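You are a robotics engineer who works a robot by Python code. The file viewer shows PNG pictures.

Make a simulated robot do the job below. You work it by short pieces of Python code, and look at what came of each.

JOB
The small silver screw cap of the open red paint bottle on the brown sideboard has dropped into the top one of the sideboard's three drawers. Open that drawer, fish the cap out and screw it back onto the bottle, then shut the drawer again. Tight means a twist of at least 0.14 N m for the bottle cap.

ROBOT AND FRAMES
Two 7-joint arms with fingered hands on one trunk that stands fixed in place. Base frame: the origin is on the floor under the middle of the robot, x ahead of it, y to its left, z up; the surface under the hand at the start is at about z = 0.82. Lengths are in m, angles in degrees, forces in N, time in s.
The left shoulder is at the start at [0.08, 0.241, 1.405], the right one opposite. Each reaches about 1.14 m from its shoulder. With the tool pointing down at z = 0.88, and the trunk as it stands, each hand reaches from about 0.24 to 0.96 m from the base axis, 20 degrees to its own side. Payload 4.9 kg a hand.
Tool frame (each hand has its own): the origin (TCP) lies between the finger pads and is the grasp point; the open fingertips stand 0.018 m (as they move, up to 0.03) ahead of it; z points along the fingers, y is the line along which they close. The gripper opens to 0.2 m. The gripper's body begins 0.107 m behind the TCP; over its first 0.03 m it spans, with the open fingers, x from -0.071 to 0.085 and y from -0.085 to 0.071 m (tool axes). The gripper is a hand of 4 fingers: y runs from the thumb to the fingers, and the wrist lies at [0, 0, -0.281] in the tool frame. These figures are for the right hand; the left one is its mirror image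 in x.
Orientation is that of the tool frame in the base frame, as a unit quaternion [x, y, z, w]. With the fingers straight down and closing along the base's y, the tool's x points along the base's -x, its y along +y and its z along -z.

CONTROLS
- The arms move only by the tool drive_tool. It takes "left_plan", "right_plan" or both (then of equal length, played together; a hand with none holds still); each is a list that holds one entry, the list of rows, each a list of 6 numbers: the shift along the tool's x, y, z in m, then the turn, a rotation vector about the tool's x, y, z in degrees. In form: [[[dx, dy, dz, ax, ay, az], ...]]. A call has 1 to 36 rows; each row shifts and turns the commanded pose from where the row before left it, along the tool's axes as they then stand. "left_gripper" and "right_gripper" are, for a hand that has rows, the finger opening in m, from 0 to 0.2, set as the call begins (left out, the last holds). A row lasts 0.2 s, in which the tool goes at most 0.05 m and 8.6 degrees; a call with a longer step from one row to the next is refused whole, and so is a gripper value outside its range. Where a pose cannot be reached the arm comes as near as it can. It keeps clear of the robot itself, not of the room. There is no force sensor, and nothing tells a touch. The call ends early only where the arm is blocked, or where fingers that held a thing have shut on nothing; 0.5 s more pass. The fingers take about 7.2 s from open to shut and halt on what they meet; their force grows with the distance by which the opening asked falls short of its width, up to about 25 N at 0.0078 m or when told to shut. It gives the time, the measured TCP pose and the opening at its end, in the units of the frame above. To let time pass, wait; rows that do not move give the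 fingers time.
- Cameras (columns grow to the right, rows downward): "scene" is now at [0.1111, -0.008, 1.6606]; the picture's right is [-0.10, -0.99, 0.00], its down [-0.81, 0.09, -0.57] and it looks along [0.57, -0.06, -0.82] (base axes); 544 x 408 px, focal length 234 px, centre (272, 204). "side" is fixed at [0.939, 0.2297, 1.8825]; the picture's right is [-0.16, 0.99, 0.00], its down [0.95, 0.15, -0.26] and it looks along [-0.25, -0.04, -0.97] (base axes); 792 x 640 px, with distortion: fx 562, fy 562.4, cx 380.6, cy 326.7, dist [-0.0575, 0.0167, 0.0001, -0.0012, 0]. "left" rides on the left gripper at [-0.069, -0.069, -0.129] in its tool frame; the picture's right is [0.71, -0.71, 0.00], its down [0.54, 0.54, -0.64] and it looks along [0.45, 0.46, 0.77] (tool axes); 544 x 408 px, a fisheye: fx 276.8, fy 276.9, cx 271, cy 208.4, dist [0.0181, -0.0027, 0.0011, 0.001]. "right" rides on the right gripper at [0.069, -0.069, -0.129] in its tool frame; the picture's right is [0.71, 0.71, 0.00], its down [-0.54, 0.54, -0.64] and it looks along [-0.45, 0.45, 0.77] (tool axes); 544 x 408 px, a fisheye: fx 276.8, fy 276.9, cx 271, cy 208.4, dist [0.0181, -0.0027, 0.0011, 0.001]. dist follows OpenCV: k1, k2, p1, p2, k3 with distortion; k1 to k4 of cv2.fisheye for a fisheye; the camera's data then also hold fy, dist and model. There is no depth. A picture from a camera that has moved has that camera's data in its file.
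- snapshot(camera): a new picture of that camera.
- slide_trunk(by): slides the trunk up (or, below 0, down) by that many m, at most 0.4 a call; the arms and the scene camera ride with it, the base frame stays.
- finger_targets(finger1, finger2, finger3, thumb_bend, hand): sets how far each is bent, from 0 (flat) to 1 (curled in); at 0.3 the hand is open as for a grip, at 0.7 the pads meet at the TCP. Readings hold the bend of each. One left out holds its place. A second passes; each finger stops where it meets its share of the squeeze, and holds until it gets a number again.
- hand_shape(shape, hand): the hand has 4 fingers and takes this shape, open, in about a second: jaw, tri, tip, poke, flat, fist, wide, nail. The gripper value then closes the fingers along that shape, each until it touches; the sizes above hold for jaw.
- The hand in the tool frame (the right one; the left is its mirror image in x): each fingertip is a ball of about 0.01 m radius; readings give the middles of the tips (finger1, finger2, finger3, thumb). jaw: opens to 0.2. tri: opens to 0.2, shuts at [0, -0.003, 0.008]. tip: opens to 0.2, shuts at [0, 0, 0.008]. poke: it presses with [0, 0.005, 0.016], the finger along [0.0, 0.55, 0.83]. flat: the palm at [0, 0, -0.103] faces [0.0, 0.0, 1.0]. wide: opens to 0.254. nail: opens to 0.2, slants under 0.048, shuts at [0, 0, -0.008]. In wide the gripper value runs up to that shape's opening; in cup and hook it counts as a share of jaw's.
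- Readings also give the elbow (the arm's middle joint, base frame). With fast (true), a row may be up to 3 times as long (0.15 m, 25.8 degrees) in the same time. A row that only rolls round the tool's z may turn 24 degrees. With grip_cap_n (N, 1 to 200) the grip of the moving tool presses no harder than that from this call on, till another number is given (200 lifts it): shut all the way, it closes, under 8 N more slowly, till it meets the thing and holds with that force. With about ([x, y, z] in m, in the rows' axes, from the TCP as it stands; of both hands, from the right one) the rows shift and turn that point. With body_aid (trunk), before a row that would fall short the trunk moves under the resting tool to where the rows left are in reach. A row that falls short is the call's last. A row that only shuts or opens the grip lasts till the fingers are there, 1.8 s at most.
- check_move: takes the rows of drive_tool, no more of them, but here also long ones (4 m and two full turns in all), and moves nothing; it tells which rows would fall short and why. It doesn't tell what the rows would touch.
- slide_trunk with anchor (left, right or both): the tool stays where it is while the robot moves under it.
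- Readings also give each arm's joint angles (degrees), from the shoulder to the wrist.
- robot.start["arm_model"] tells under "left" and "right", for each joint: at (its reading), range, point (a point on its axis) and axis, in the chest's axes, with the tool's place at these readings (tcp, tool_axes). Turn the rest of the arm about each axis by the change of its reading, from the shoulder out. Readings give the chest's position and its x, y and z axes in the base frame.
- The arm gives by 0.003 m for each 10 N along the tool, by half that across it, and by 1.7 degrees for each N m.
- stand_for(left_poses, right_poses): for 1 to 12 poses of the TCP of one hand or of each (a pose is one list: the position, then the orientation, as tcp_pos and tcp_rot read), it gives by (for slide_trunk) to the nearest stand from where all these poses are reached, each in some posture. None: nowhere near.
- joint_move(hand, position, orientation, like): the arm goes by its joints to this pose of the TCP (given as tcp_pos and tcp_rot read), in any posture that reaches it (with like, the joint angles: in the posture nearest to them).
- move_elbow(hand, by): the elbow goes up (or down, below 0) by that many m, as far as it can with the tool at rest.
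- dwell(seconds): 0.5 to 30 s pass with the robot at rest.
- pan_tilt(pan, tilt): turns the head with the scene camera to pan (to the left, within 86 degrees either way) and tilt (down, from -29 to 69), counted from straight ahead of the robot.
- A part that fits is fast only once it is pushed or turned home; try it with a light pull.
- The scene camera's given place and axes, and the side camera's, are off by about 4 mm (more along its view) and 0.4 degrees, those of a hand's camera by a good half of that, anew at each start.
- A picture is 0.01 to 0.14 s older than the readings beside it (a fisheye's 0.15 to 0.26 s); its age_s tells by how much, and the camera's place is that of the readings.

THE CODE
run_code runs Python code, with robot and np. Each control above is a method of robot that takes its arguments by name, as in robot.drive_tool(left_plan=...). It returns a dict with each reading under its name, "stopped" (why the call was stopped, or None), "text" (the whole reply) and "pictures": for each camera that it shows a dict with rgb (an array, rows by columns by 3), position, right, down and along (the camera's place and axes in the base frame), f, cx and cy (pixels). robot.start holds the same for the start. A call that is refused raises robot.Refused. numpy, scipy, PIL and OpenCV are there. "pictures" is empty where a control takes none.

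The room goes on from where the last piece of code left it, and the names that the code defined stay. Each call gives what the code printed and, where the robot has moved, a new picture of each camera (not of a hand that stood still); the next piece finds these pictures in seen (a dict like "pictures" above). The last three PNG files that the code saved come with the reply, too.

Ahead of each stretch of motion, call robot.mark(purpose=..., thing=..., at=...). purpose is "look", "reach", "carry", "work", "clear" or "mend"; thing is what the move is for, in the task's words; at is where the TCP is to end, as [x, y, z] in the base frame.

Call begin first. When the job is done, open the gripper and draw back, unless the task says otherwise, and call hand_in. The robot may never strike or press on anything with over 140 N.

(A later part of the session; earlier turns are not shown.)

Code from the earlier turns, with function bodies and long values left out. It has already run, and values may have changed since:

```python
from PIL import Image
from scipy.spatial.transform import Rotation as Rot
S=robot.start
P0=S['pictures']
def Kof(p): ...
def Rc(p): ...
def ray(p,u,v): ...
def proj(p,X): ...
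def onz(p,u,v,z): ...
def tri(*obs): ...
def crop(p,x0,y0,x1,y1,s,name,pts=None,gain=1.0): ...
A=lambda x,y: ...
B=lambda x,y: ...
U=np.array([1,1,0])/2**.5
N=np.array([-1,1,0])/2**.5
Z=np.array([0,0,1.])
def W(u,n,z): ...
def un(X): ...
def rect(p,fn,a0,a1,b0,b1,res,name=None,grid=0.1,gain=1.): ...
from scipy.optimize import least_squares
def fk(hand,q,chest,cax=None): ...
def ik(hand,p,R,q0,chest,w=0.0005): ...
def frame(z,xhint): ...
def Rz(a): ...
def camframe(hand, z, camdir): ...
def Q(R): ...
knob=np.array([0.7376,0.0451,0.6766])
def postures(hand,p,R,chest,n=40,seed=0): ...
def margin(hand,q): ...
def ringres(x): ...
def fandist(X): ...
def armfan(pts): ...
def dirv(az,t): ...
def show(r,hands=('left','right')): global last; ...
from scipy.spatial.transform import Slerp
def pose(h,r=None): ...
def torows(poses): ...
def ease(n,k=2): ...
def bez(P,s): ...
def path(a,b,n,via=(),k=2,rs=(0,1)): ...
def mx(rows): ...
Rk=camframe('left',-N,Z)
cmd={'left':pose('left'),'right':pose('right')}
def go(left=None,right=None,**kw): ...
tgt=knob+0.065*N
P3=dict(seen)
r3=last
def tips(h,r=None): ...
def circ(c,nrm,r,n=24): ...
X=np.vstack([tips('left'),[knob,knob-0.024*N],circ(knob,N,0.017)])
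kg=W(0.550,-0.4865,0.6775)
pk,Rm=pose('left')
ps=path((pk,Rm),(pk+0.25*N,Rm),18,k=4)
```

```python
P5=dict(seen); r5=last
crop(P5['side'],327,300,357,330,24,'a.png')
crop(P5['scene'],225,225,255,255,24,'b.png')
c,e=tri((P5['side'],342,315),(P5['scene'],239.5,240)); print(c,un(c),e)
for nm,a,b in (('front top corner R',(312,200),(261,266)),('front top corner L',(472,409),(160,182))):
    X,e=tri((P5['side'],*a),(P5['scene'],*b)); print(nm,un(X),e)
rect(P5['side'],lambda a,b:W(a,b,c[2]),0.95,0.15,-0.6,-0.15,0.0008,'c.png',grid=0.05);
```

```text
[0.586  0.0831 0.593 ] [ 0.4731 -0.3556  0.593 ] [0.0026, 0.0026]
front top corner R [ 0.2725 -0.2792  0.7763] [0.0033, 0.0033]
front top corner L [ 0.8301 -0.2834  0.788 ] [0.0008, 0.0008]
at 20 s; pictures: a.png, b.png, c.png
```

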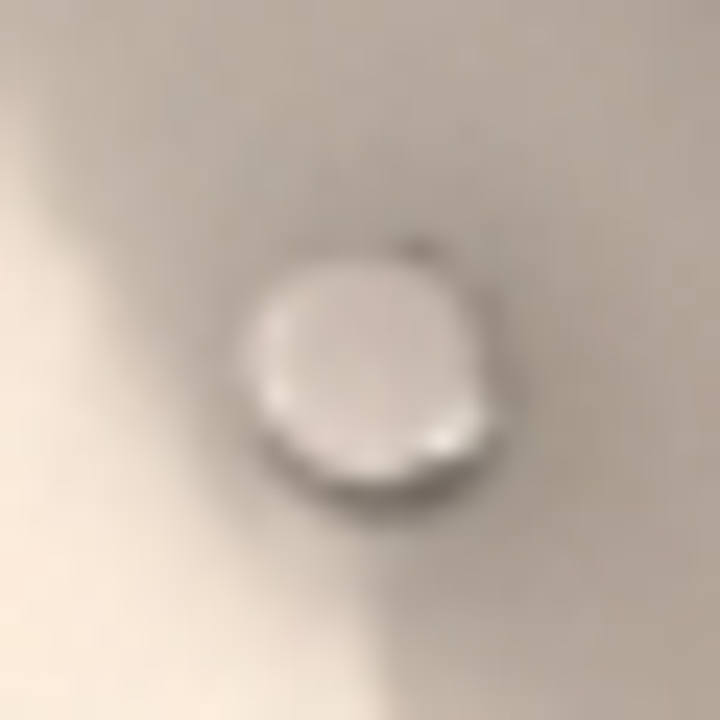

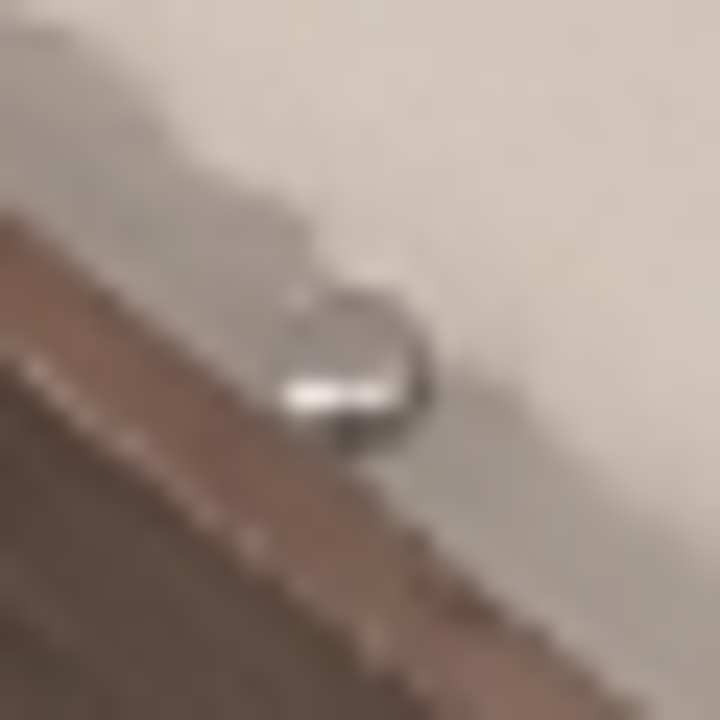

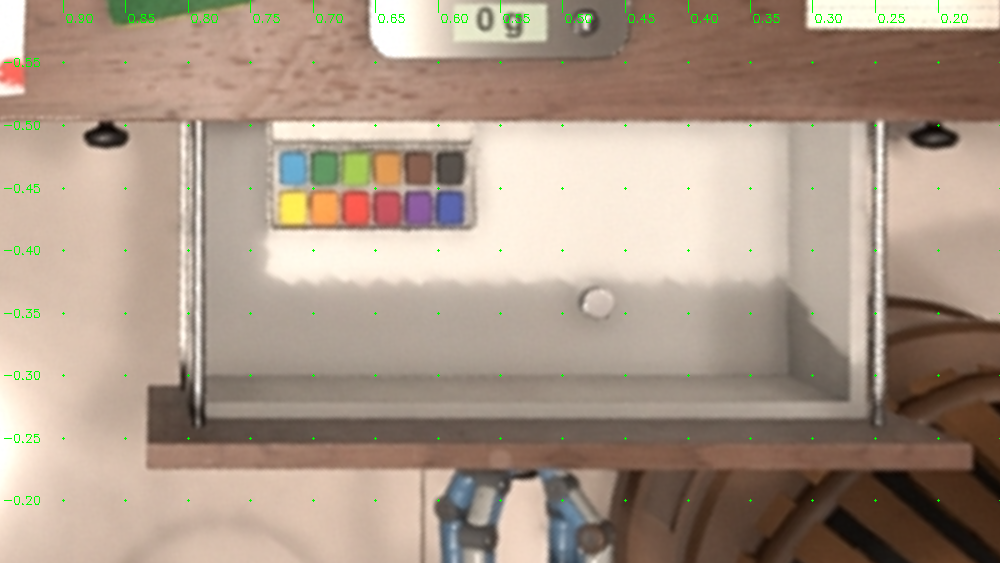

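```python
capU,capN=0.471,-0.355
def tiltdown(t): t=np.radians(t); return -Z*np.cos(t)+N*np.sin(t)
p0,R0=pose('left')
for cd,nm in ((U,'+U'),(-U,'-U')):
    Rt=camframe('left',tiltdown(8),cd); Rv=camframe('left',-Z,cd)
    above=W(capU,-0.395,0.80)
    for rs in ((0.1,0.9),(0.25,0.95)):
        ps=[(p0,R0)]+path((p0+0.0*N,R0),(above,Rt),24,via=[W(0.55,-0.13,0.68),W(0.55,-0.17,0.98),W(capU,-0.40,0.99)],rs=rs)[1:]
        ps2=ps+[(W(capU,capN-0.006,0.6),Rt),(W(capU,capN-0.02,0.6),Rv),(W(capU,capN-0.02,0.9),Rv),(W(0.46,-0.63,0.99),Rv)]
        print(nm,rs,mx(torows(ps)),robot.check_move(left_plan=[torows(ps2)])['text'].split('\n')[0])
```

```text
+U (0.1, 0.9) (24, np.float64(0.0279), np.float64(7.09)) every row is in reach
+U (0.25, 0.95) (24, np.float64(0.0279), np.float64(8.1)) left hand would fall short: row 14, 28 (row 14: joint 4 at its end (1 is at the shoulder); short by 0.015 m and 5.0 degrees; another posture of the arm reaches the last pose; with body_aid the robot looks for a place from which the rows are in reach)
-U (0.1, 0.9) (24, np.float64(0.0279), np.float64(7.08)) left hand would fall short: row 15, 16, 17, 18, 19, 20, 21, 22, 23, 24, 25, 26, 27, 28 (row 15: joint 1 at its end (1 is at the shoulder); short by 0.018 m and 6.0 degrees; the last pose is in reach with the trunk moved by -0.05 m; with body_aid the robot looks for a place from which the rows are in reach)
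-U (0.25, 0.95) (24, np.float64(0.0279), np.float64(8.09)) left hand would fall short: row 16, 17, 18, 19, 20, 21, 22, 23, 24, 25, 26, 27, 28 (row 16: joint 1 at its end (1 is at the shoulder); short by 0.014 m and 5.0 degrees; another posture of the arm reaches the last pose; with body_aid the robot looks for a place from which the rows are in reach)
at 20 s; pictures: scene, side
```

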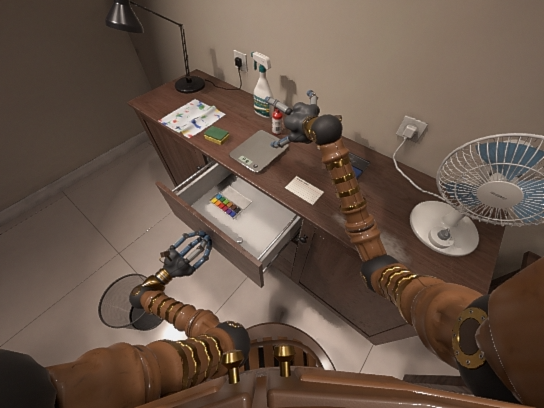

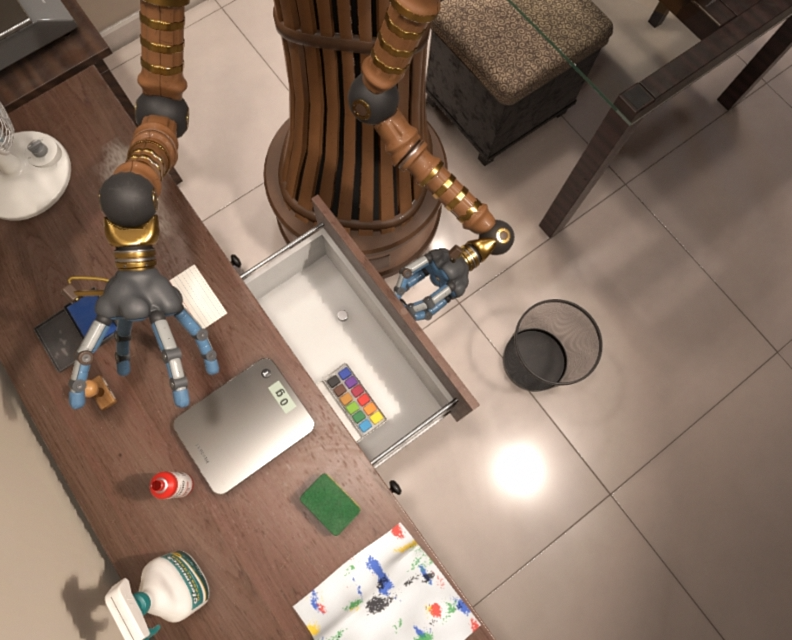

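```python
def handpts(h,w):
    rho=w/2+0.01; pip=0.071+(w-0.06)*0.25
    ch_=[(0.055,-0.105,0.014),(pip,-0.045,0.014),(rho+0.008,-0.01,0.012),(rho,0.008,0.0105)]
    out=[]
    for d in ((1,0),(0,1),(-1,0),(0,-1)):
        for a,b in zip(ch_[:-1],ch_[1:]):
            for s in np.linspace(0,1,5):
                r_,z_,rad=np.array(a)*(1-s)+np.array(b)*s; out.append([d[0]*r_,d[1]*r_,z_,rad])
    for a in np.radians(np.arange(0,360,15)):
        for z_ in (-0.115,-0.15): out.append([0.057*np.cos(a),0.057*np.sin(a),z_,0.012])
    sx=-1 if h=='left' else 1
    out+= [[sx*0.072,-0.072,-0.135,0.018],[0,0,-0.2,0.04],[0,0,-0.24,0.05],[0,0,-0.281,0.052]]
    return np.array(out)
def boxd(X,b):
    X=np.stack([X@U,X@N,X[:,2]],1); b=np.array(b); d=np.maximum(b[:,0]-X,X-b[:,1])
    return np.linalg.norm(np.maximum(d,0),axis=1)+np.minimum(d.max(1),0)
boxes={'panel':[[0.27,0.835],[-0.286,-0.265],[0.55,0.795]],'inner':[[0.3,0.8],[-0.297,-0.286],[0.56,0.705]],
 'top':[[-0.3,1.4],[-0.99,-0.499],[0.79,0.82]],'scale':[[0.515,0.685],[-0.765,-0.543],[0.82,0.839]],'sideR':[[0.29,0.317],[-0.5,-0.286],[0.56,0.75]]}
def clear(h,ps,w,bx=None):
    hp=handpts(h,w); res={}
    for k,b in (bx or boxes).items():
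        res[k]=round(float(min((boxd(hp[:,:3]@R.T+p,b)-hp[:,3]).min() for p,R in ps)),4)
    return res
Rt=camframe('left',tiltdown(8),U); Rv=camframe('left',-Z,U)
low=W(capU,capN-0.006,0.6); above=low-tiltdown(8)*0.13
def arc(p0,R0):
    a=[(p0,R0),(p0+0.008*N,R0),(p0+0.024*N,R0)]
    b=[]; sl=Slerp([0,1],Rot.from_matrix([R0,Rt]))
    ctrl=[p0+0.024*N,W(0.55,-0.14,0.68),W(0.55,-0.17,0.98),W(capU,-0.41,1.04),above-tiltdown(8)*0.14,above]
    v=np.r_[np.ones(23),0.7,0.35]; 
    for s in np.cumsum(v)/v.sum(): b.append((bez(ctrl,s),sl(np.clip((s-0.04)/0.72,0,1)).as_matrix()))
    return a+b
ps=arc(p0,R0)
for p,R in ps: print(un(p),clear('left',[(p,R)],0.046))
print(mx(torows(ps)),robot.check_move(left_plan=[torows(ps+[(low,Rt),(W(capU,capN-0.02,0.6),Rv),(W(capU,capN-0.02,0.9),Rv),(W(0.46,-0.63,0.99),Rv)])])['text'])
print(clear('left',[(low,Rt)],0.04),clear('left',[(W(capU,capN-0.02,0.6),Rv)],0.03))
```

```text
[ 0.5484 -0.2469  0.6789] {'panel': -0.0004, 'inner': 0.0206, 'top': 0.2489, 'scale': 0.3008, 'sideR': 0.1876}
[ 0.5484 -0.2389  0.6789] {'panel': 0.0076, 'inner': 0.0286, 'top': 0.2565, 'scale': 0.3082, 'sideR': 0.1911}
[ 0.5484 -0.2229  0.6789] {'panel': 0.0236, 'inner': 0.0446, 'top': 0.2716, 'scale': 0.3231, 'sideR': 0.1987}
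[ 0.5486 -0.2076  0.6839] {'panel': 0.0387, 'inner': 0.0597, 'top': 0.2845, 'scale': 0.3356, 'sideR': 0.2067}
[ 0.5485 -0.1966  0.6971] {'panel': 0.0462, 'inner': 0.0688, 'top': 0.2883, 'scale': 0.3385, 'sideR': 0.2081}
[ 0.5479 -0.19    0.7163] {'panel': 0.0495, 'inner': 0.0772, 'top': 0.2877, 'scale': 0.3367, 'sideR': 0.2062}
[ 0.5466 -0.1877  0.7398] {'panel': 0.0487, 'inner': 0.0803, 'top': 0.2839, 'scale': 0.3314, 'sideR': 0.2011}
[ 0.5444 -0.1895  0.7658] {'panel': 0.044, 'inner': 0.0862, 'top': 0.278, 'scale': 0.3234, 'sideR': 0.1927}
[ 0.5415 -0.1952  0.7929] {'panel': 0.0401, 'inner': 0.0963, 'top': 0.2697, 'scale': 0.3138, 'sideR': 0.1837}
[ 0.5377 -0.2044  0.8198] {'panel': 0.0402, 'inner': 0.1102, 'top': 0.2591, 'scale': 0.3023, 'sideR': 0.1786}
[ 0.5333 -0.2166  0.8454] {'panel': 0.0399, 'inner': 0.1265, 'top': 0.2481, 'scale': 0.2893, 'sideR': 0.1783}
[ 0.5282 -0.2313  0.8686] {'panel': 0.0516, 'inner': 0.1436, 'top': 0.2371, 'scale': 0.276, 'sideR': 0.1826}
[ 0.5226 -0.2478  0.8886] {'panel': 0.0665, 'inner': 0.1572, 'top': 0.2259, 'scale': 0.2623, 'sideR': 0.1904}
[ 0.5167 -0.2655  0.9049] {'panel': 0.0772, 'inner': 0.1696, 'top': 0.2144, 'scale': 0.2484, 'sideR': 0.2005}
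[ 0.5106 -0.2838  0.9168] {'panel': 0.0884, 'inner': 0.1801, 'top': 0.2023, 'scale': 0.2339, 'sideR': 0.2111}
[ 0.5045 -0.302   0.924 ] {'panel': 0.0978, 'inner': 0.188, 'top': 0.1892, 'scale': 0.2189, 'sideR': 0.2173}
[ 0.4985 -0.3195  0.9264] {'panel': 0.103, 'inner': 0.1928, 'top': 0.1749, 'scale': 0.2032, 'sideR': 0.2155}
[ 0.4929 -0.3358  0.9238] {'panel': 0.1054, 'inner': 0.1934, 'top': 0.1593, 'scale': 0.1871, 'sideR': 0.2105}
[ 0.4877 -0.3503  0.9163] {'panel': 0.1051, 'inner': 0.1905, 'top': 0.1424, 'scale': 0.1709, 'sideR': 0.2021}
[ 0.4832 -0.3627  0.9042] {'panel': 0.102, 'inner': 0.1839, 'top': 0.1249, 'scale': 0.1537, 'sideR': 0.1909}
[ 0.4793 -0.3726  0.8877] {'panel': 0.0964, 'inner': 0.1737, 'top': 0.108, 'scale': 0.1325, 'sideR': 0.1772}
[ 0.4762 -0.3798  0.8672] {'panel': 0.0865, 'inner': 0.1576, 'top': 0.0908, 'scale': 0.1141, 'sideR': 0.1619}
[ 0.4739 -0.3843  0.8435] {'panel': 0.0755, 'inner': 0.1374, 'top': 0.0722, 'scale': 0.0994, 'sideR': 0.1464}
[ 0.4723 -0.3861  0.817 ] {'panel': 0.0673, 'inner': 0.1149, 'top': 0.0549, 'scale': 0.0906, 'sideR': 0.1328}
[ 0.4714 -0.3855  0.7887] {'panel': 0.0574, 'inner': 0.0914, 'top': 0.0464, 'scale': 0.09, 'sideR': 0.1173}
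[ 0.4711 -0.383   0.7594] {'panel': 0.0441, 'inner': 0.0688, 'top': 0.0485, 'scale': 0.0858, 'sideR': 0.1024}
[ 0.471  -0.3805  0.7389] {'panel': 0.0395, 'inner': 0.0556, 'top': 0.0403, 'scale': 0.0847, 'sideR': 0.0956}
[ 0.471  -0.3791  0.7287] {'panel': 0.0381, 'inner': 0.0504, 'top': 0.0377, 'scale': 0.0859, 'sideR': 0.0936}
(27, np.float64(0.0294), np.float64(7.21)) every row is in reach
left fingertips at the last pose, as now bent (base frame): [[0.765, -0.094, 0.983], [0.744, -0.112, 0.983], [0.765, -0.132, 0.984], [0.783, -0.113, 0.984]]
{'panel': 0.021, 'inner': 0.01, 'top': 0.0561, 'scale': 0.1026, 'sideR': 0.085} {'panel': 0.02, 'inner': 0.0113, 'top': 0.066, 'scale': 0.1237, 'sideR': 0.085}
at 20 s; pictures: scene, side
```

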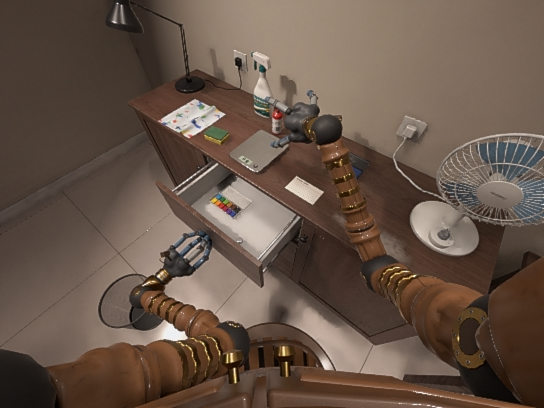

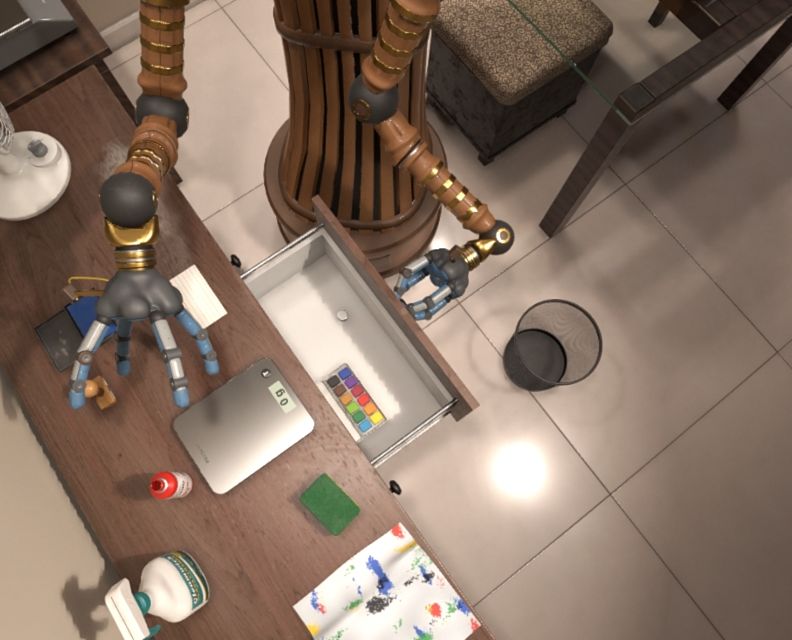

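```python
robot.mark(purpose='clear',thing='knob of the top drawer',at=(p0+0.024*N).tolist())
r=go(left=[pose('left')]*2,left_gripper=0.046)
if r['left_gripper_width']>0.042:
    robot.mark(purpose='reach',thing='silver screw cap',at=low.tolist())
    r=go(left=arc(*pose('left')))
```

```text
left (1, np.float64(0.0), np.float64(0.0))
t 21.0 stopped None
left [0.5563 0.2202 0.6783] un [ 0.5491 -0.2377  0.6783] z [ 0.7068 -0.7074  0.0026] w 0.0465 
   q [-70.2, 25.1, 134.9, 87.2, 66.0, -105.1, 24.0] elbow [0.1612, 0.0953, 0.858]
left err [-0.006   0.007  -0.0006] [-0.2191  0.0237 -0.1723] tips [[-0.0328, -0.0007, 0.0081], [0.0006, 0.033, 0.0074], [0.0332, 0.0011, 0.0083], [0.0006, -0.0326, 0.0082]]
left (27, np.float64(0.0294), np.float64(7.21))
t 27.7 stopped None
left [0.6012 0.0625 0.7266] un [ 0.4693 -0.3809  0.7266] z [-0.1016  0.096  -0.9902] w 0.0462 
   q [-71.2, 62.7, 98.6, 95.3, -69.5, -87.4, 153.0] elbow [0.2479, -0.1194, 1.0631]
left err [ 0.0001 -0.0025 -0.0021] [-0.139   0.1845  0.016 ] tips [[-0.0328, -0.0007, 0.0081], [0.0006, 0.033, 0.0074], [0.0332, 0.0011, 0.0083], [0.0006, -0.0326, 0.0082]]
at 28 s; pictures: scene, left, side
```

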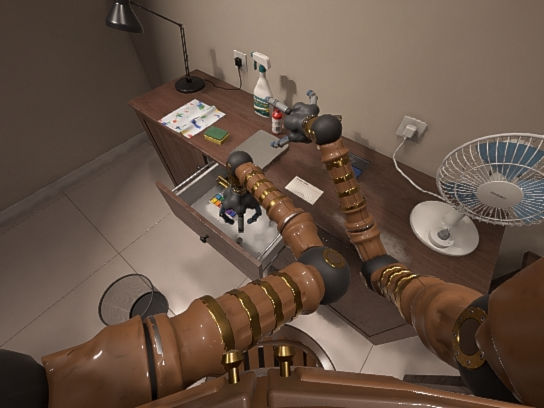

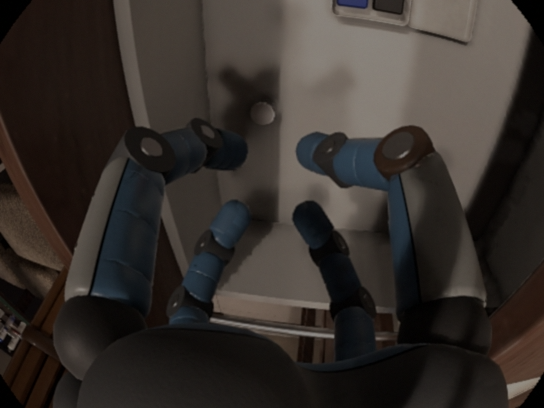

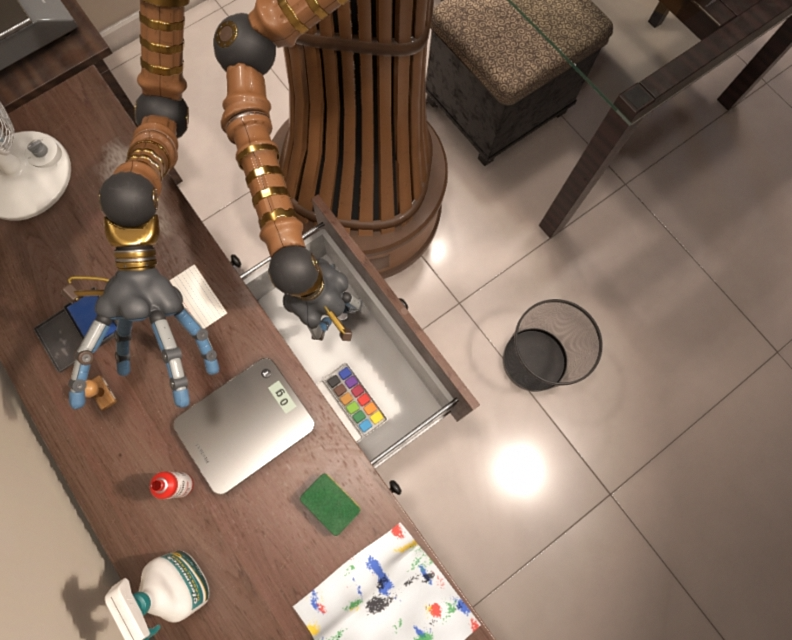

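```python
P6=dict(seen); r6=last
crop(P6['left'],240,92,285,137,18,'a.png',gain=1.5)
c,e=tri((P5['side'],341.8,314.8),(P5['scene'],239.2,238.8),(P6['left'],262.5,113.5)); print(c,un(c),e)
c2,e=tri((P5['scene'],239.2,238.8),(P6['left'],262.5,113.5)); print(un(c2),e)
L=[W(u,n,z) for u in np.arange(0.32,0.6,0.02) for n,z in ((-0.297,0.58),(-0.297,0.705),(-0.286,0.705),(-0.286,0.795),(-0.499,0.82))]+[W(0.317,n,0.58) for n in np.arange(-0.5,-0.29,0.02)]
crop(P6['left'],0,0,544,408,2,'b.png',pts=proj(P6['left'],np.vstack([L,tips('left')])),gain=1.6)
crop(P6['side'],315,350,395,440,10,'c.png')
```

```text
[0.5867 0.0833 0.6039] [ 0.4737 -0.3559  0.6039] [0.0031, 0.0025, 0.0017]
[ 0.4734 -0.3542  0.6055] [0.0013, 0.0013]
at 28 s; pictures: a.png, b.png, c.png
```

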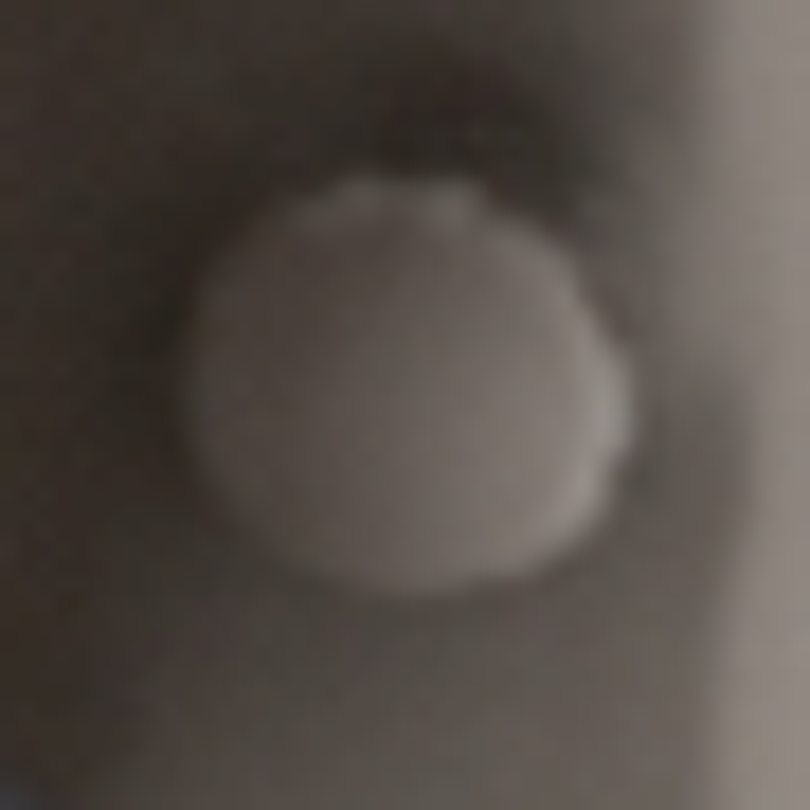

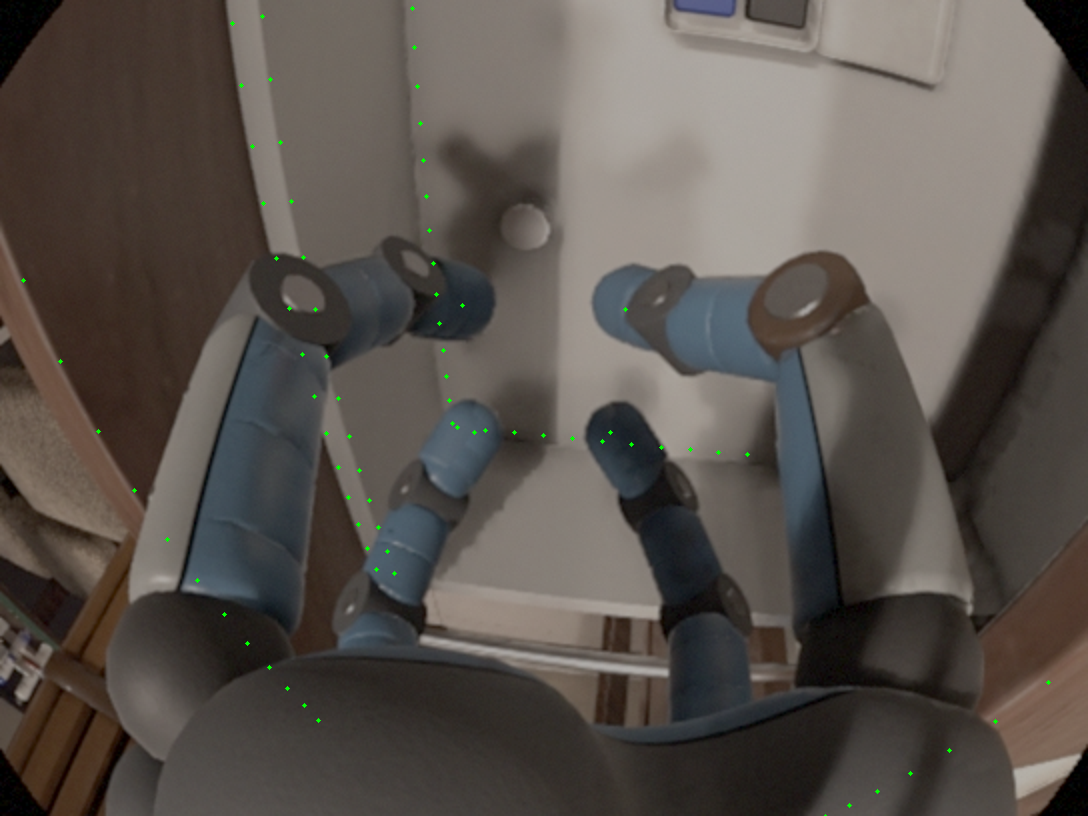

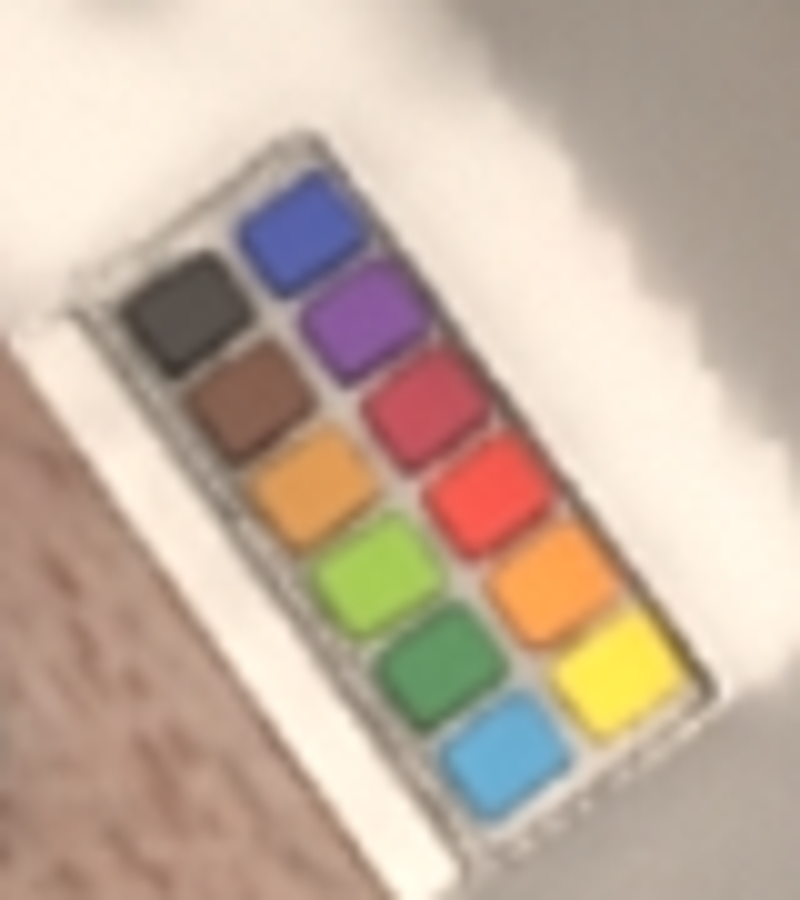

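```python
capU,capN=0.473,-0.3545
t1=W(capU,capN-0.006,0.608)-tiltdown(8)*0.03
r=go(left=path(pose('left'),(t1,Rt),7),left_gripper=0.04)
P7p=robot.snapshot(camera='left')['pictures']['left']; r7=last
uv=proj(P7p,c)[0]; print(uv)
x0,y0=int(uv[0])-35,int(uv[1])-35
crop(P7p,x0,y0,x0+70,y0+70,14,'a.png',gain=1.8,pts=proj(P7p,circ(W(capU,capN,0.604),Z,0.0113))); print(x0,y0)
```

```text
left (7, np.float64(0.0181), np.float64(0.05))
t 29.5 stopped None
left [0.5911 0.0783 0.6391] un [ 0.4733 -0.3626  0.6391] z [-0.1016  0.096  -0.9902] w 0.04 
   q [-70.2, 57.4, 103.5, 89.1, -64.4, -80.9, 154.9] elbow [0.2433, -0.0943, 1.0272]
left err [-0.0012  0.0017  0.0014] [-0.139   0.1845  0.016 ] tips [[-0.0291, -0.0005, 0.0081], [0.0004, 0.0289, 0.0084], [0.0289, -0.0002, 0.008], [0.0001, -0.0296, 0.0081]]
[268.1381 162.8477]
233 127
at 30 s; pictures: scene, left, side, a.png
```

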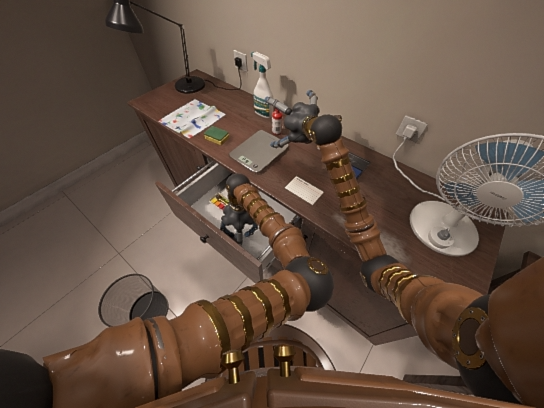

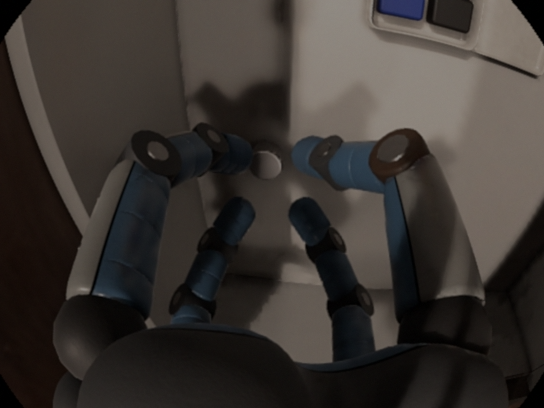

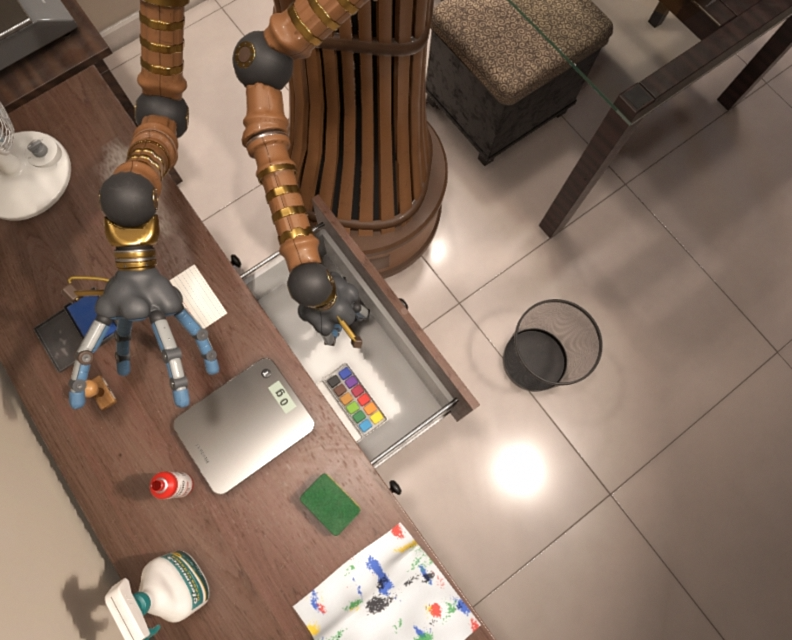

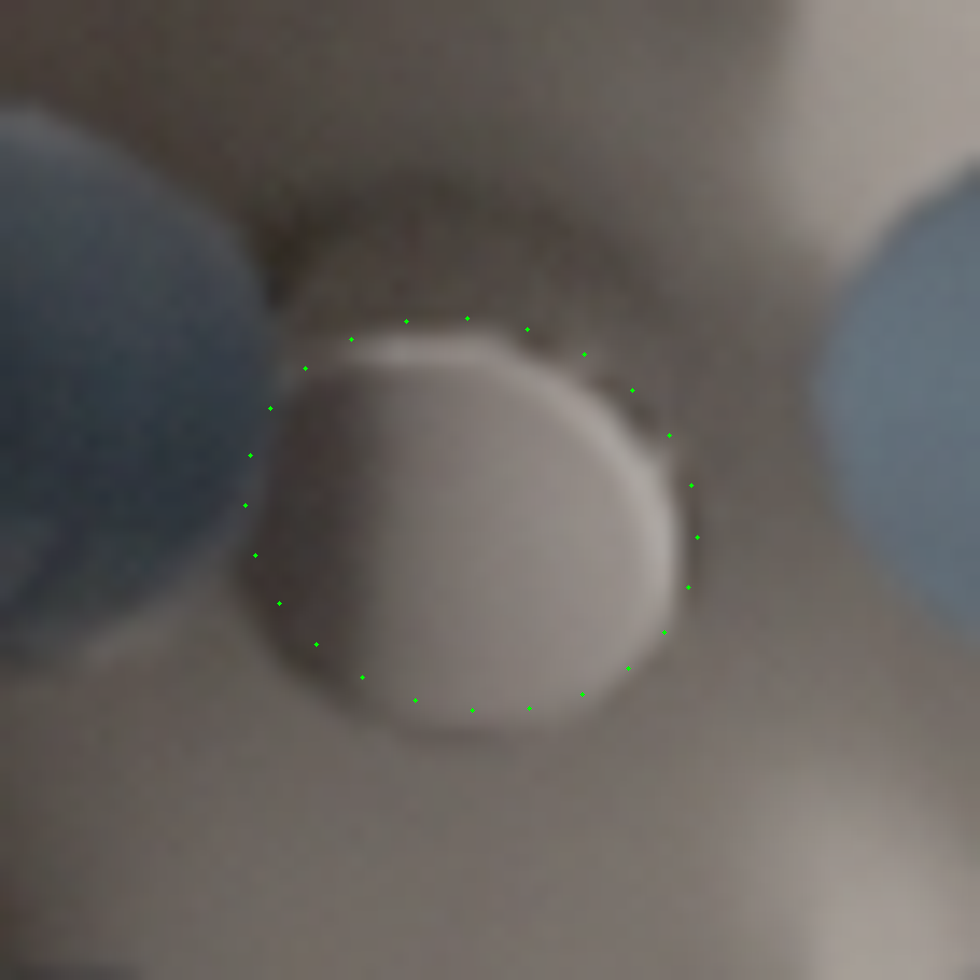

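```python
from scipy.ndimage import map_coordinates, gaussian_filter
def intool(p,h,r):
    t,R=pose(h,r); return R.T@(p['position']-t),R.T@Rc(p)
sets=[(P0['left'],S),(P3['left'],r3),(P5['left'],r5),(P6['left'],r6),(P7p,r7)]
cs=[intool(p,'left',r) for p,r in sets]
cpos=np.mean([a for a,b in cs],0); crot=Rot.from_matrix([b for a,b in cs]).mean().as_matrix(); print(np.array([a for a,b in cs]),crot)
def mkcam(p,pos,R):
    q=dict(p); q['position']=np.array(pos); q['right'],q['down'],q['along']=R.T; return q
def edgepts(p,cam,w):
    im=gaussian_filter(p['rgb'].astype(float),(0.7,0.7,0)); out=[]
    rho=w/2+0.0095
    for k,d in enumerate(((-1,0),(0,1),(1,0),(0,-1))):
        c=np.array([d[0]*rho,d[1]*rho,0.008]); sl=0.0 if w>0.15 else 0.4
        back=c+0.015*np.array([d[0]*sl,d[1]*sl,-1])
        u,b=proj(cam,[c,back]); a0=np.arctan2(*(u-b)[::-1]); rp=0.0105/np.linalg.norm(c-cam['position'])*277
        for a in a0+np.radians(np.arange(-70,71,14)):
            rr=np.arange(rp*0.6,rp*1.5,0.1); xy=u[:,None]+np.outer([np.cos(a),np.sin(a)],rr)
            v=np.stack([map_coordinates(im[...,j],xy[::-1],order=3) for j in range(3)],1)
            g=np.gradient(v[:,0]-0.45*v[:,2]); i=np.argmax(g); out.append((k,c,xy[:,i]))
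    return out
E=[]; ims=[]
for (p,r),w in ((sets[0],0.2),(sets[1],0.06),(sets[3],0.046),(sets[4],0.04)):
    cam=mkcam(p,cpos,crot); e=edgepts(p,cam,w); E+=[(k,c,Rc(cam).T@ray(cam,*uv)[1],w) for k,c,uv in e]
    if w in(0.06,0.04): crop(p,180,105,360,245,5,'a.png' if w==0.06 else 'b.png',pts=[x[2] for x in e],gain=1.7)
def res(x,EE):
    pos=cpos+x[:3]; R=Rot.from_rotvec(x[3:6]).as_matrix()@crot
    r=[(np.linalg.norm(np.cross(c-pos,R@d))-(x[6] if k<3 else x[7]))/0.0004 for k,c,d,w in EE]
    return np.r_[r,x[:3]/0.002,x[3:6]/0.003]
for EE in (E,[e for e in E if e[3]<0.1]):
    f=least_squares(res,[0,0,0,0,0,0,0.0105,0.0105],args=(EE,),loss='soft_l1',x_scale=0.001); print(f.x[:3],np.degrees(f.x[3:6]),f.x[6:],np.median(abs(f.fun)))
```

```text
[[-0.0699 -0.0684 -0.1281]
 [-0.0682 -0.069  -0.1274]
 [-0.0673 -0.0668 -0.1309]
 [-0.0693 -0.07   -0.1302]
 [-0.0685 -0.0699 -0.1291]] [[ 0.7068  0.5425  0.4539]
 [-0.7074  0.5416  0.4542]
 [ 0.0006 -0.6421  0.7666]]
[0.0013 0.0023 0.0022] [ 0.0622 -0.1383 -0.2043] [0.0098 0.0102] 0.8400451188815332
[0.0024 0.0031 0.0062] [-0.1043  0.1254 -0.0479] [0.0102 0.0103] 0.8312658145327874
at 30 s; pictures: a.png, b.png
```

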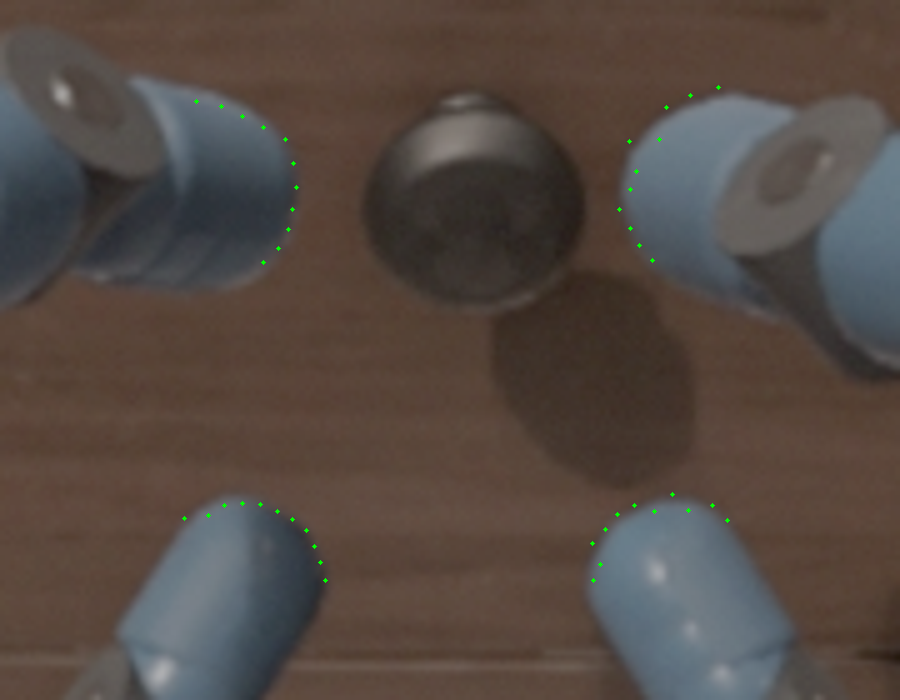

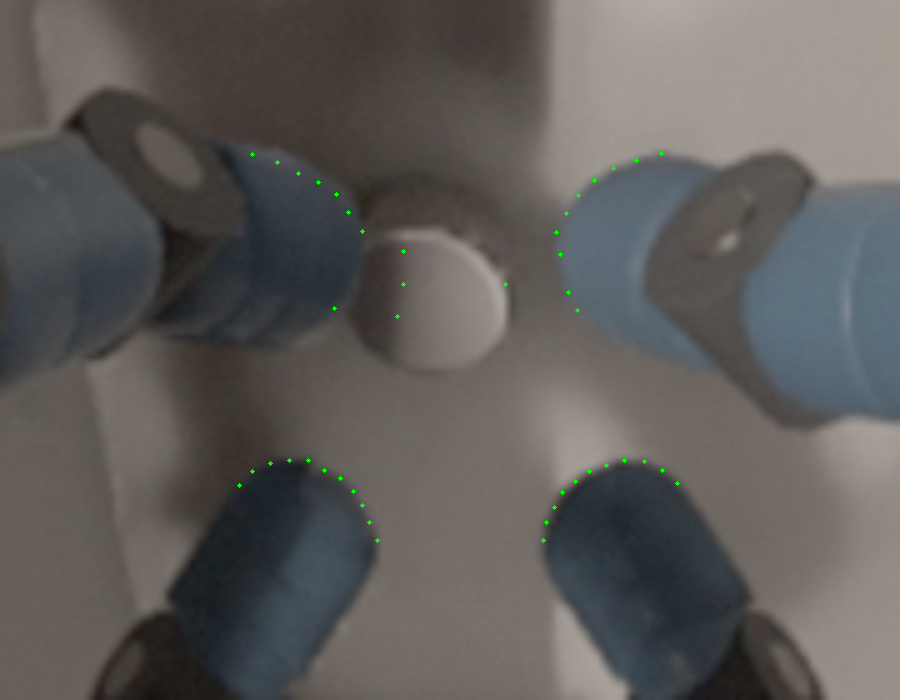

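```python
f=least_squares(res,[0,0,0,0,0,0,0.0105,0.0105],args=(E,),loss='soft_l1',x_scale=0.001)
cal={'left':(cpos+f.x[:3],Rot.from_rotvec(f.x[3:6]).as_matrix()@crot)}
nom={'left':(np.array([-0.069,-0.069,-0.129]),crot)}
Mx=np.diag([-1,1,1.]); nom['right']=(Mx@nom['left'][0],Mx@crot@Mx); cal['right']=nom['right']
def camtcp(p,h):
    R=Rc(p)@nom[h][1].T; R=Rot.from_matrix(R).as_matrix(); return p['position']-R@nom[h][0],R
def C(p,h):
    t,R=camtcp(p,h); return mkcam(p,t+R@cal[h][0],R@cal[h][1])
for (p,r),cm in zip(sets,(None,tgt,None,above,t1)):
    print(un(camtcp(p,'left')[0]),un(pose('left',r)[0]),None if cm is None else un(cm),camtcp(p,'left')[1][:,2])
a6,a7=C(P6['left'],'left'),C(P7p,'left')
c,e=tri((a6,262.3,113.2),(a7,265.4,164.5)); print(un(c),e)
c3,e=tri((a6,262.3,113.2),(a7,265.4,164.5),(P5['scene'],239.2,238.8)); print(un(c3),e)
print('dia',31.6/277*np.linalg.norm(c-a7['position']),24.3/277*np.linalg.norm(c-a6['position']))
X=np.vstack([circ(c,Z,0.0112),circ(c-0.017*Z,Z,0.0112)])
crop(P7p,x0,y0,x0+70,y0+70,14,'a.png',gain=2.2,pts=proj(a7,X))
im=P7p['rgb'][y0:y0+70,x0:x0+70].astype(float).mean(2); im=np.clip((im-15)/35,0,1)*255
Image.fromarray(im.astype(np.uint8)).resize((980,980),Image.BICUBIC).save('b.png')
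L=[W(u,n,z) for u in np.arange(0.32,0.64,0.015) for n,z in ((-0.294,0.587),(-0.294,0.705),(-0.282,0.705))]+[W(0.317,n,0.587) for n in np.arange(-0.5,-0.29,0.02)]
crop(P7p,0,0,544,408,2,'c.png',pts=proj(a7,L),gain=1.7)
print('lid corner',[un(x) if i==0 else x for i,x in enumerate(tri((a6,470,42),(a7,539,74)))],[un(x) if i==0 else x for i,x in enumerate(tri((a6,366.5,8),(a7,422.5,19.5),(P6['side'],338.3,372.5)))])
```

```text
[0.7347 0.0846 1.1689] [0.7337 0.0851 1.17  ] None [-0.002  -0.0012 -1.    ]
[ 0.5516 -0.4279  0.6773] [ 0.5526 -0.4262  0.6777] [ 0.5535 -0.4247  0.6766] [ 0.7081 -0.7061  0.0013]
[ 0.5484 -0.2448  0.6759] [ 0.5484 -0.2469  0.6789] None [ 0.7081 -0.7062 -0.0016]
[ 0.47   -0.3813  0.7279] [ 0.4693 -0.3809  0.7266] [ 0.471  -0.3791  0.7287] [-0.1046  0.0969 -0.9898]
[ 0.4736 -0.3631  0.6392] [ 0.4733 -0.3626  0.6391] [ 0.473  -0.3647  0.6377] [-0.1041  0.0982 -0.9897]
[ 0.4706 -0.3539  0.6029] [0.0004, 0.0004]
[ 0.4728 -0.3539  0.6067] [0.0012, 0.0002, 0.0014]
dia 0.02177966275666432 0.023799388815845743
lid corner [array([ 0.5663, -0.553 ,  0.5798]), [0.0006, 0.0006]] [array([ 0.5771, -0.4448,  0.5849]), [0.001, 0.002, 0.0021]]
at 30 s; pictures: a.png, b.png, c.png
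```

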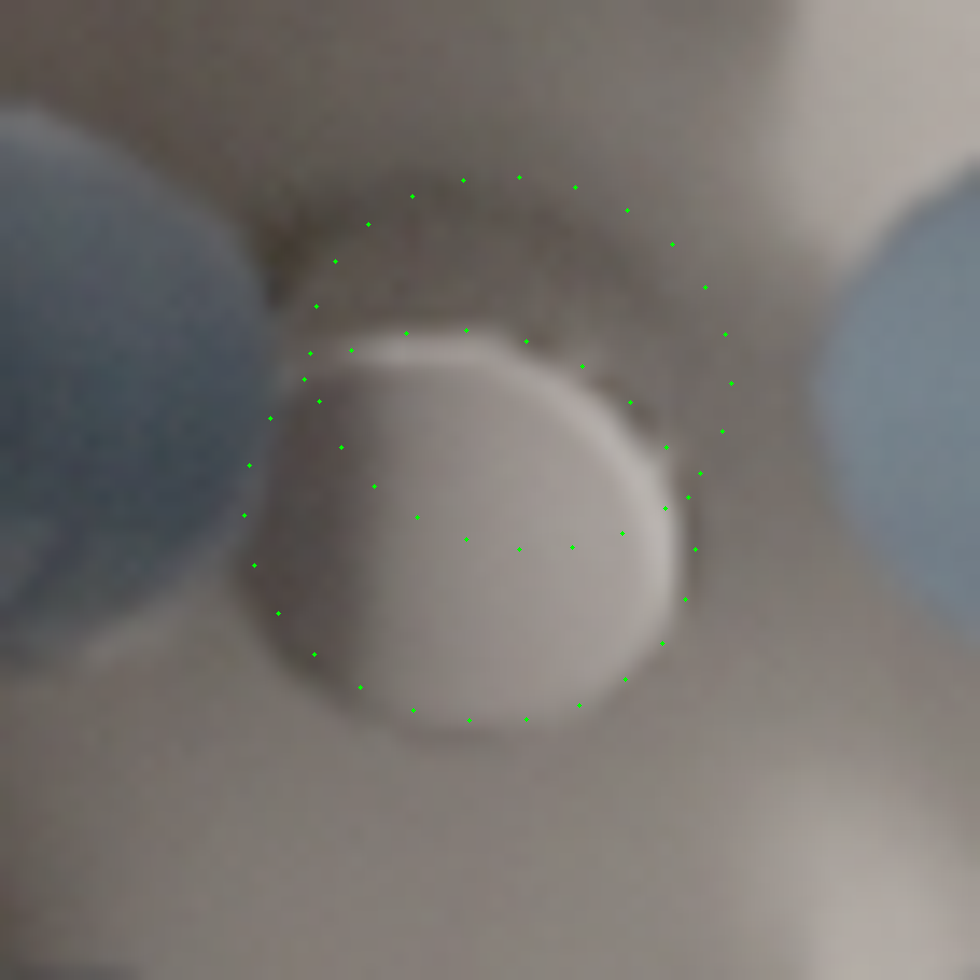

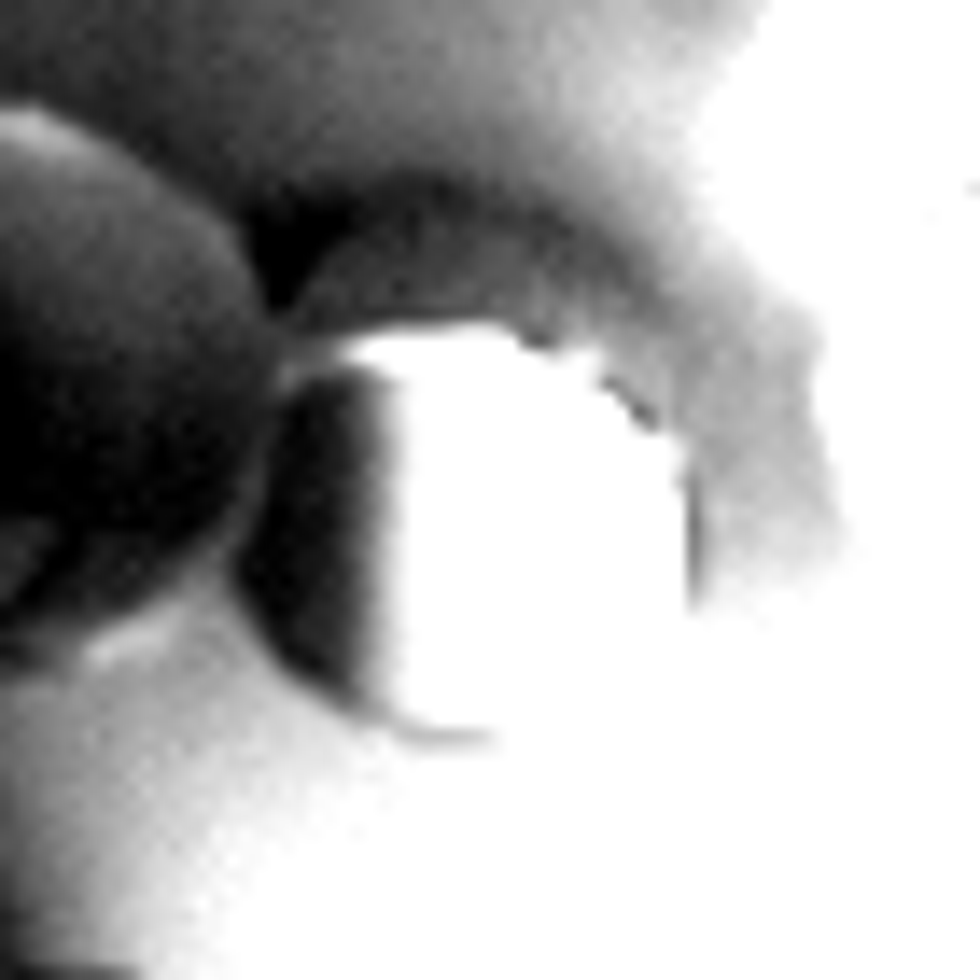

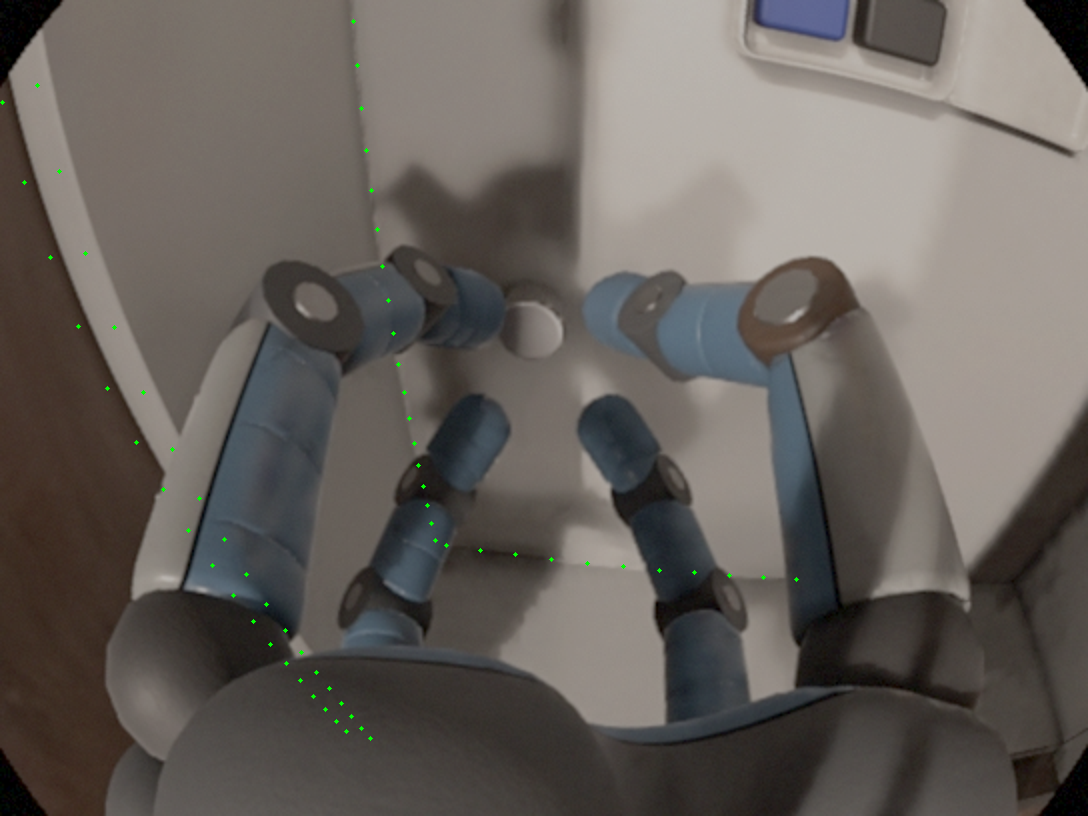

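```python
def enh(p,x0,y0,x1,y1,s,name,pts=None,lo=1,hi=99):
    a=p['rgb'][y0:y1,x0:x1].astype(float); a=np.log(a+8); l,h=np.percentile(a,[lo,hi]); a=np.clip((a-l)/(h-l),0,1)*255
    q={'rgb':np.zeros_like(p['rgb'])}; q['rgb'][y0:y1,x0:x1]=a; crop(q,x0,y0,x1,y1,s,name,pts)
def prof(p,x0,x1,y0,y1,axis):
    a=p['rgb'][y0:y1,x0:x1].astype(float).mean(2).mean(axis); print((x0,x1,y0,y1),a.round(0))
print('P6 side edge'); prof(P6['left'],284,290,217,230,1); prof(P6['left'],362,370,225,238,1)
print('P7 side edge'); prof(P7p,296,304,277,290,1); prof(P7p,380,388,282,295,1)
print('P6 front edge'); prof(P6['left'],197,212,38,44,0); prof(P6['left'],200,215,98,104,0)
print('P7 front edge'); prof(P7p,172,187,38,44,0); prof(P7p,178,193,98,104,0)
enh(P6['left'],320,0,490,60,6,'a.png'); enh(P7p,360,0,544,90,6,'b.png')
```

```text
P6 side edge
(284, 290, 217, 230) [86. 85. 84. 84. 83. 80. 78. 75. 73. 73. 74. 74. 75.]
(362, 370, 225, 238) [62. 61. 59. 58. 56. 47. 38. 39. 41. 41. 43. 43. 44.]
P7 side edge
(296, 304, 277, 290) [117. 116. 116. 117. 117. 111.  95.  88.  88.  89.  90.  92.  92.]
(380, 388, 282, 295) [78. 77. 75. 74. 73. 71. 63. 50. 43. 42. 44. 45. 46.]
P6 front edge
(197, 212, 38, 44) [55. 53. 51. 49. 46. 46. 48. 54. 61. 65. 66. 67. 68. 69. 70.]
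(200, 215, 98, 104) [48. 47. 46. 45. 43. 42. 40. 39. 40. 47. 55. 57. 57. 57. 57.]
P7 front edge
(172, 187, 38, 44) [59. 57. 56. 53. 51. 51. 58. 64. 66. 72. 75. 76. 77. 78. 80.]
(178, 193, 98, 104) [51. 50. 48. 46. 45. 43. 43. 45. 42. 45. 49. 49. 49. 49. 47.]
at 30 s; pictures: a.png, b.png
```

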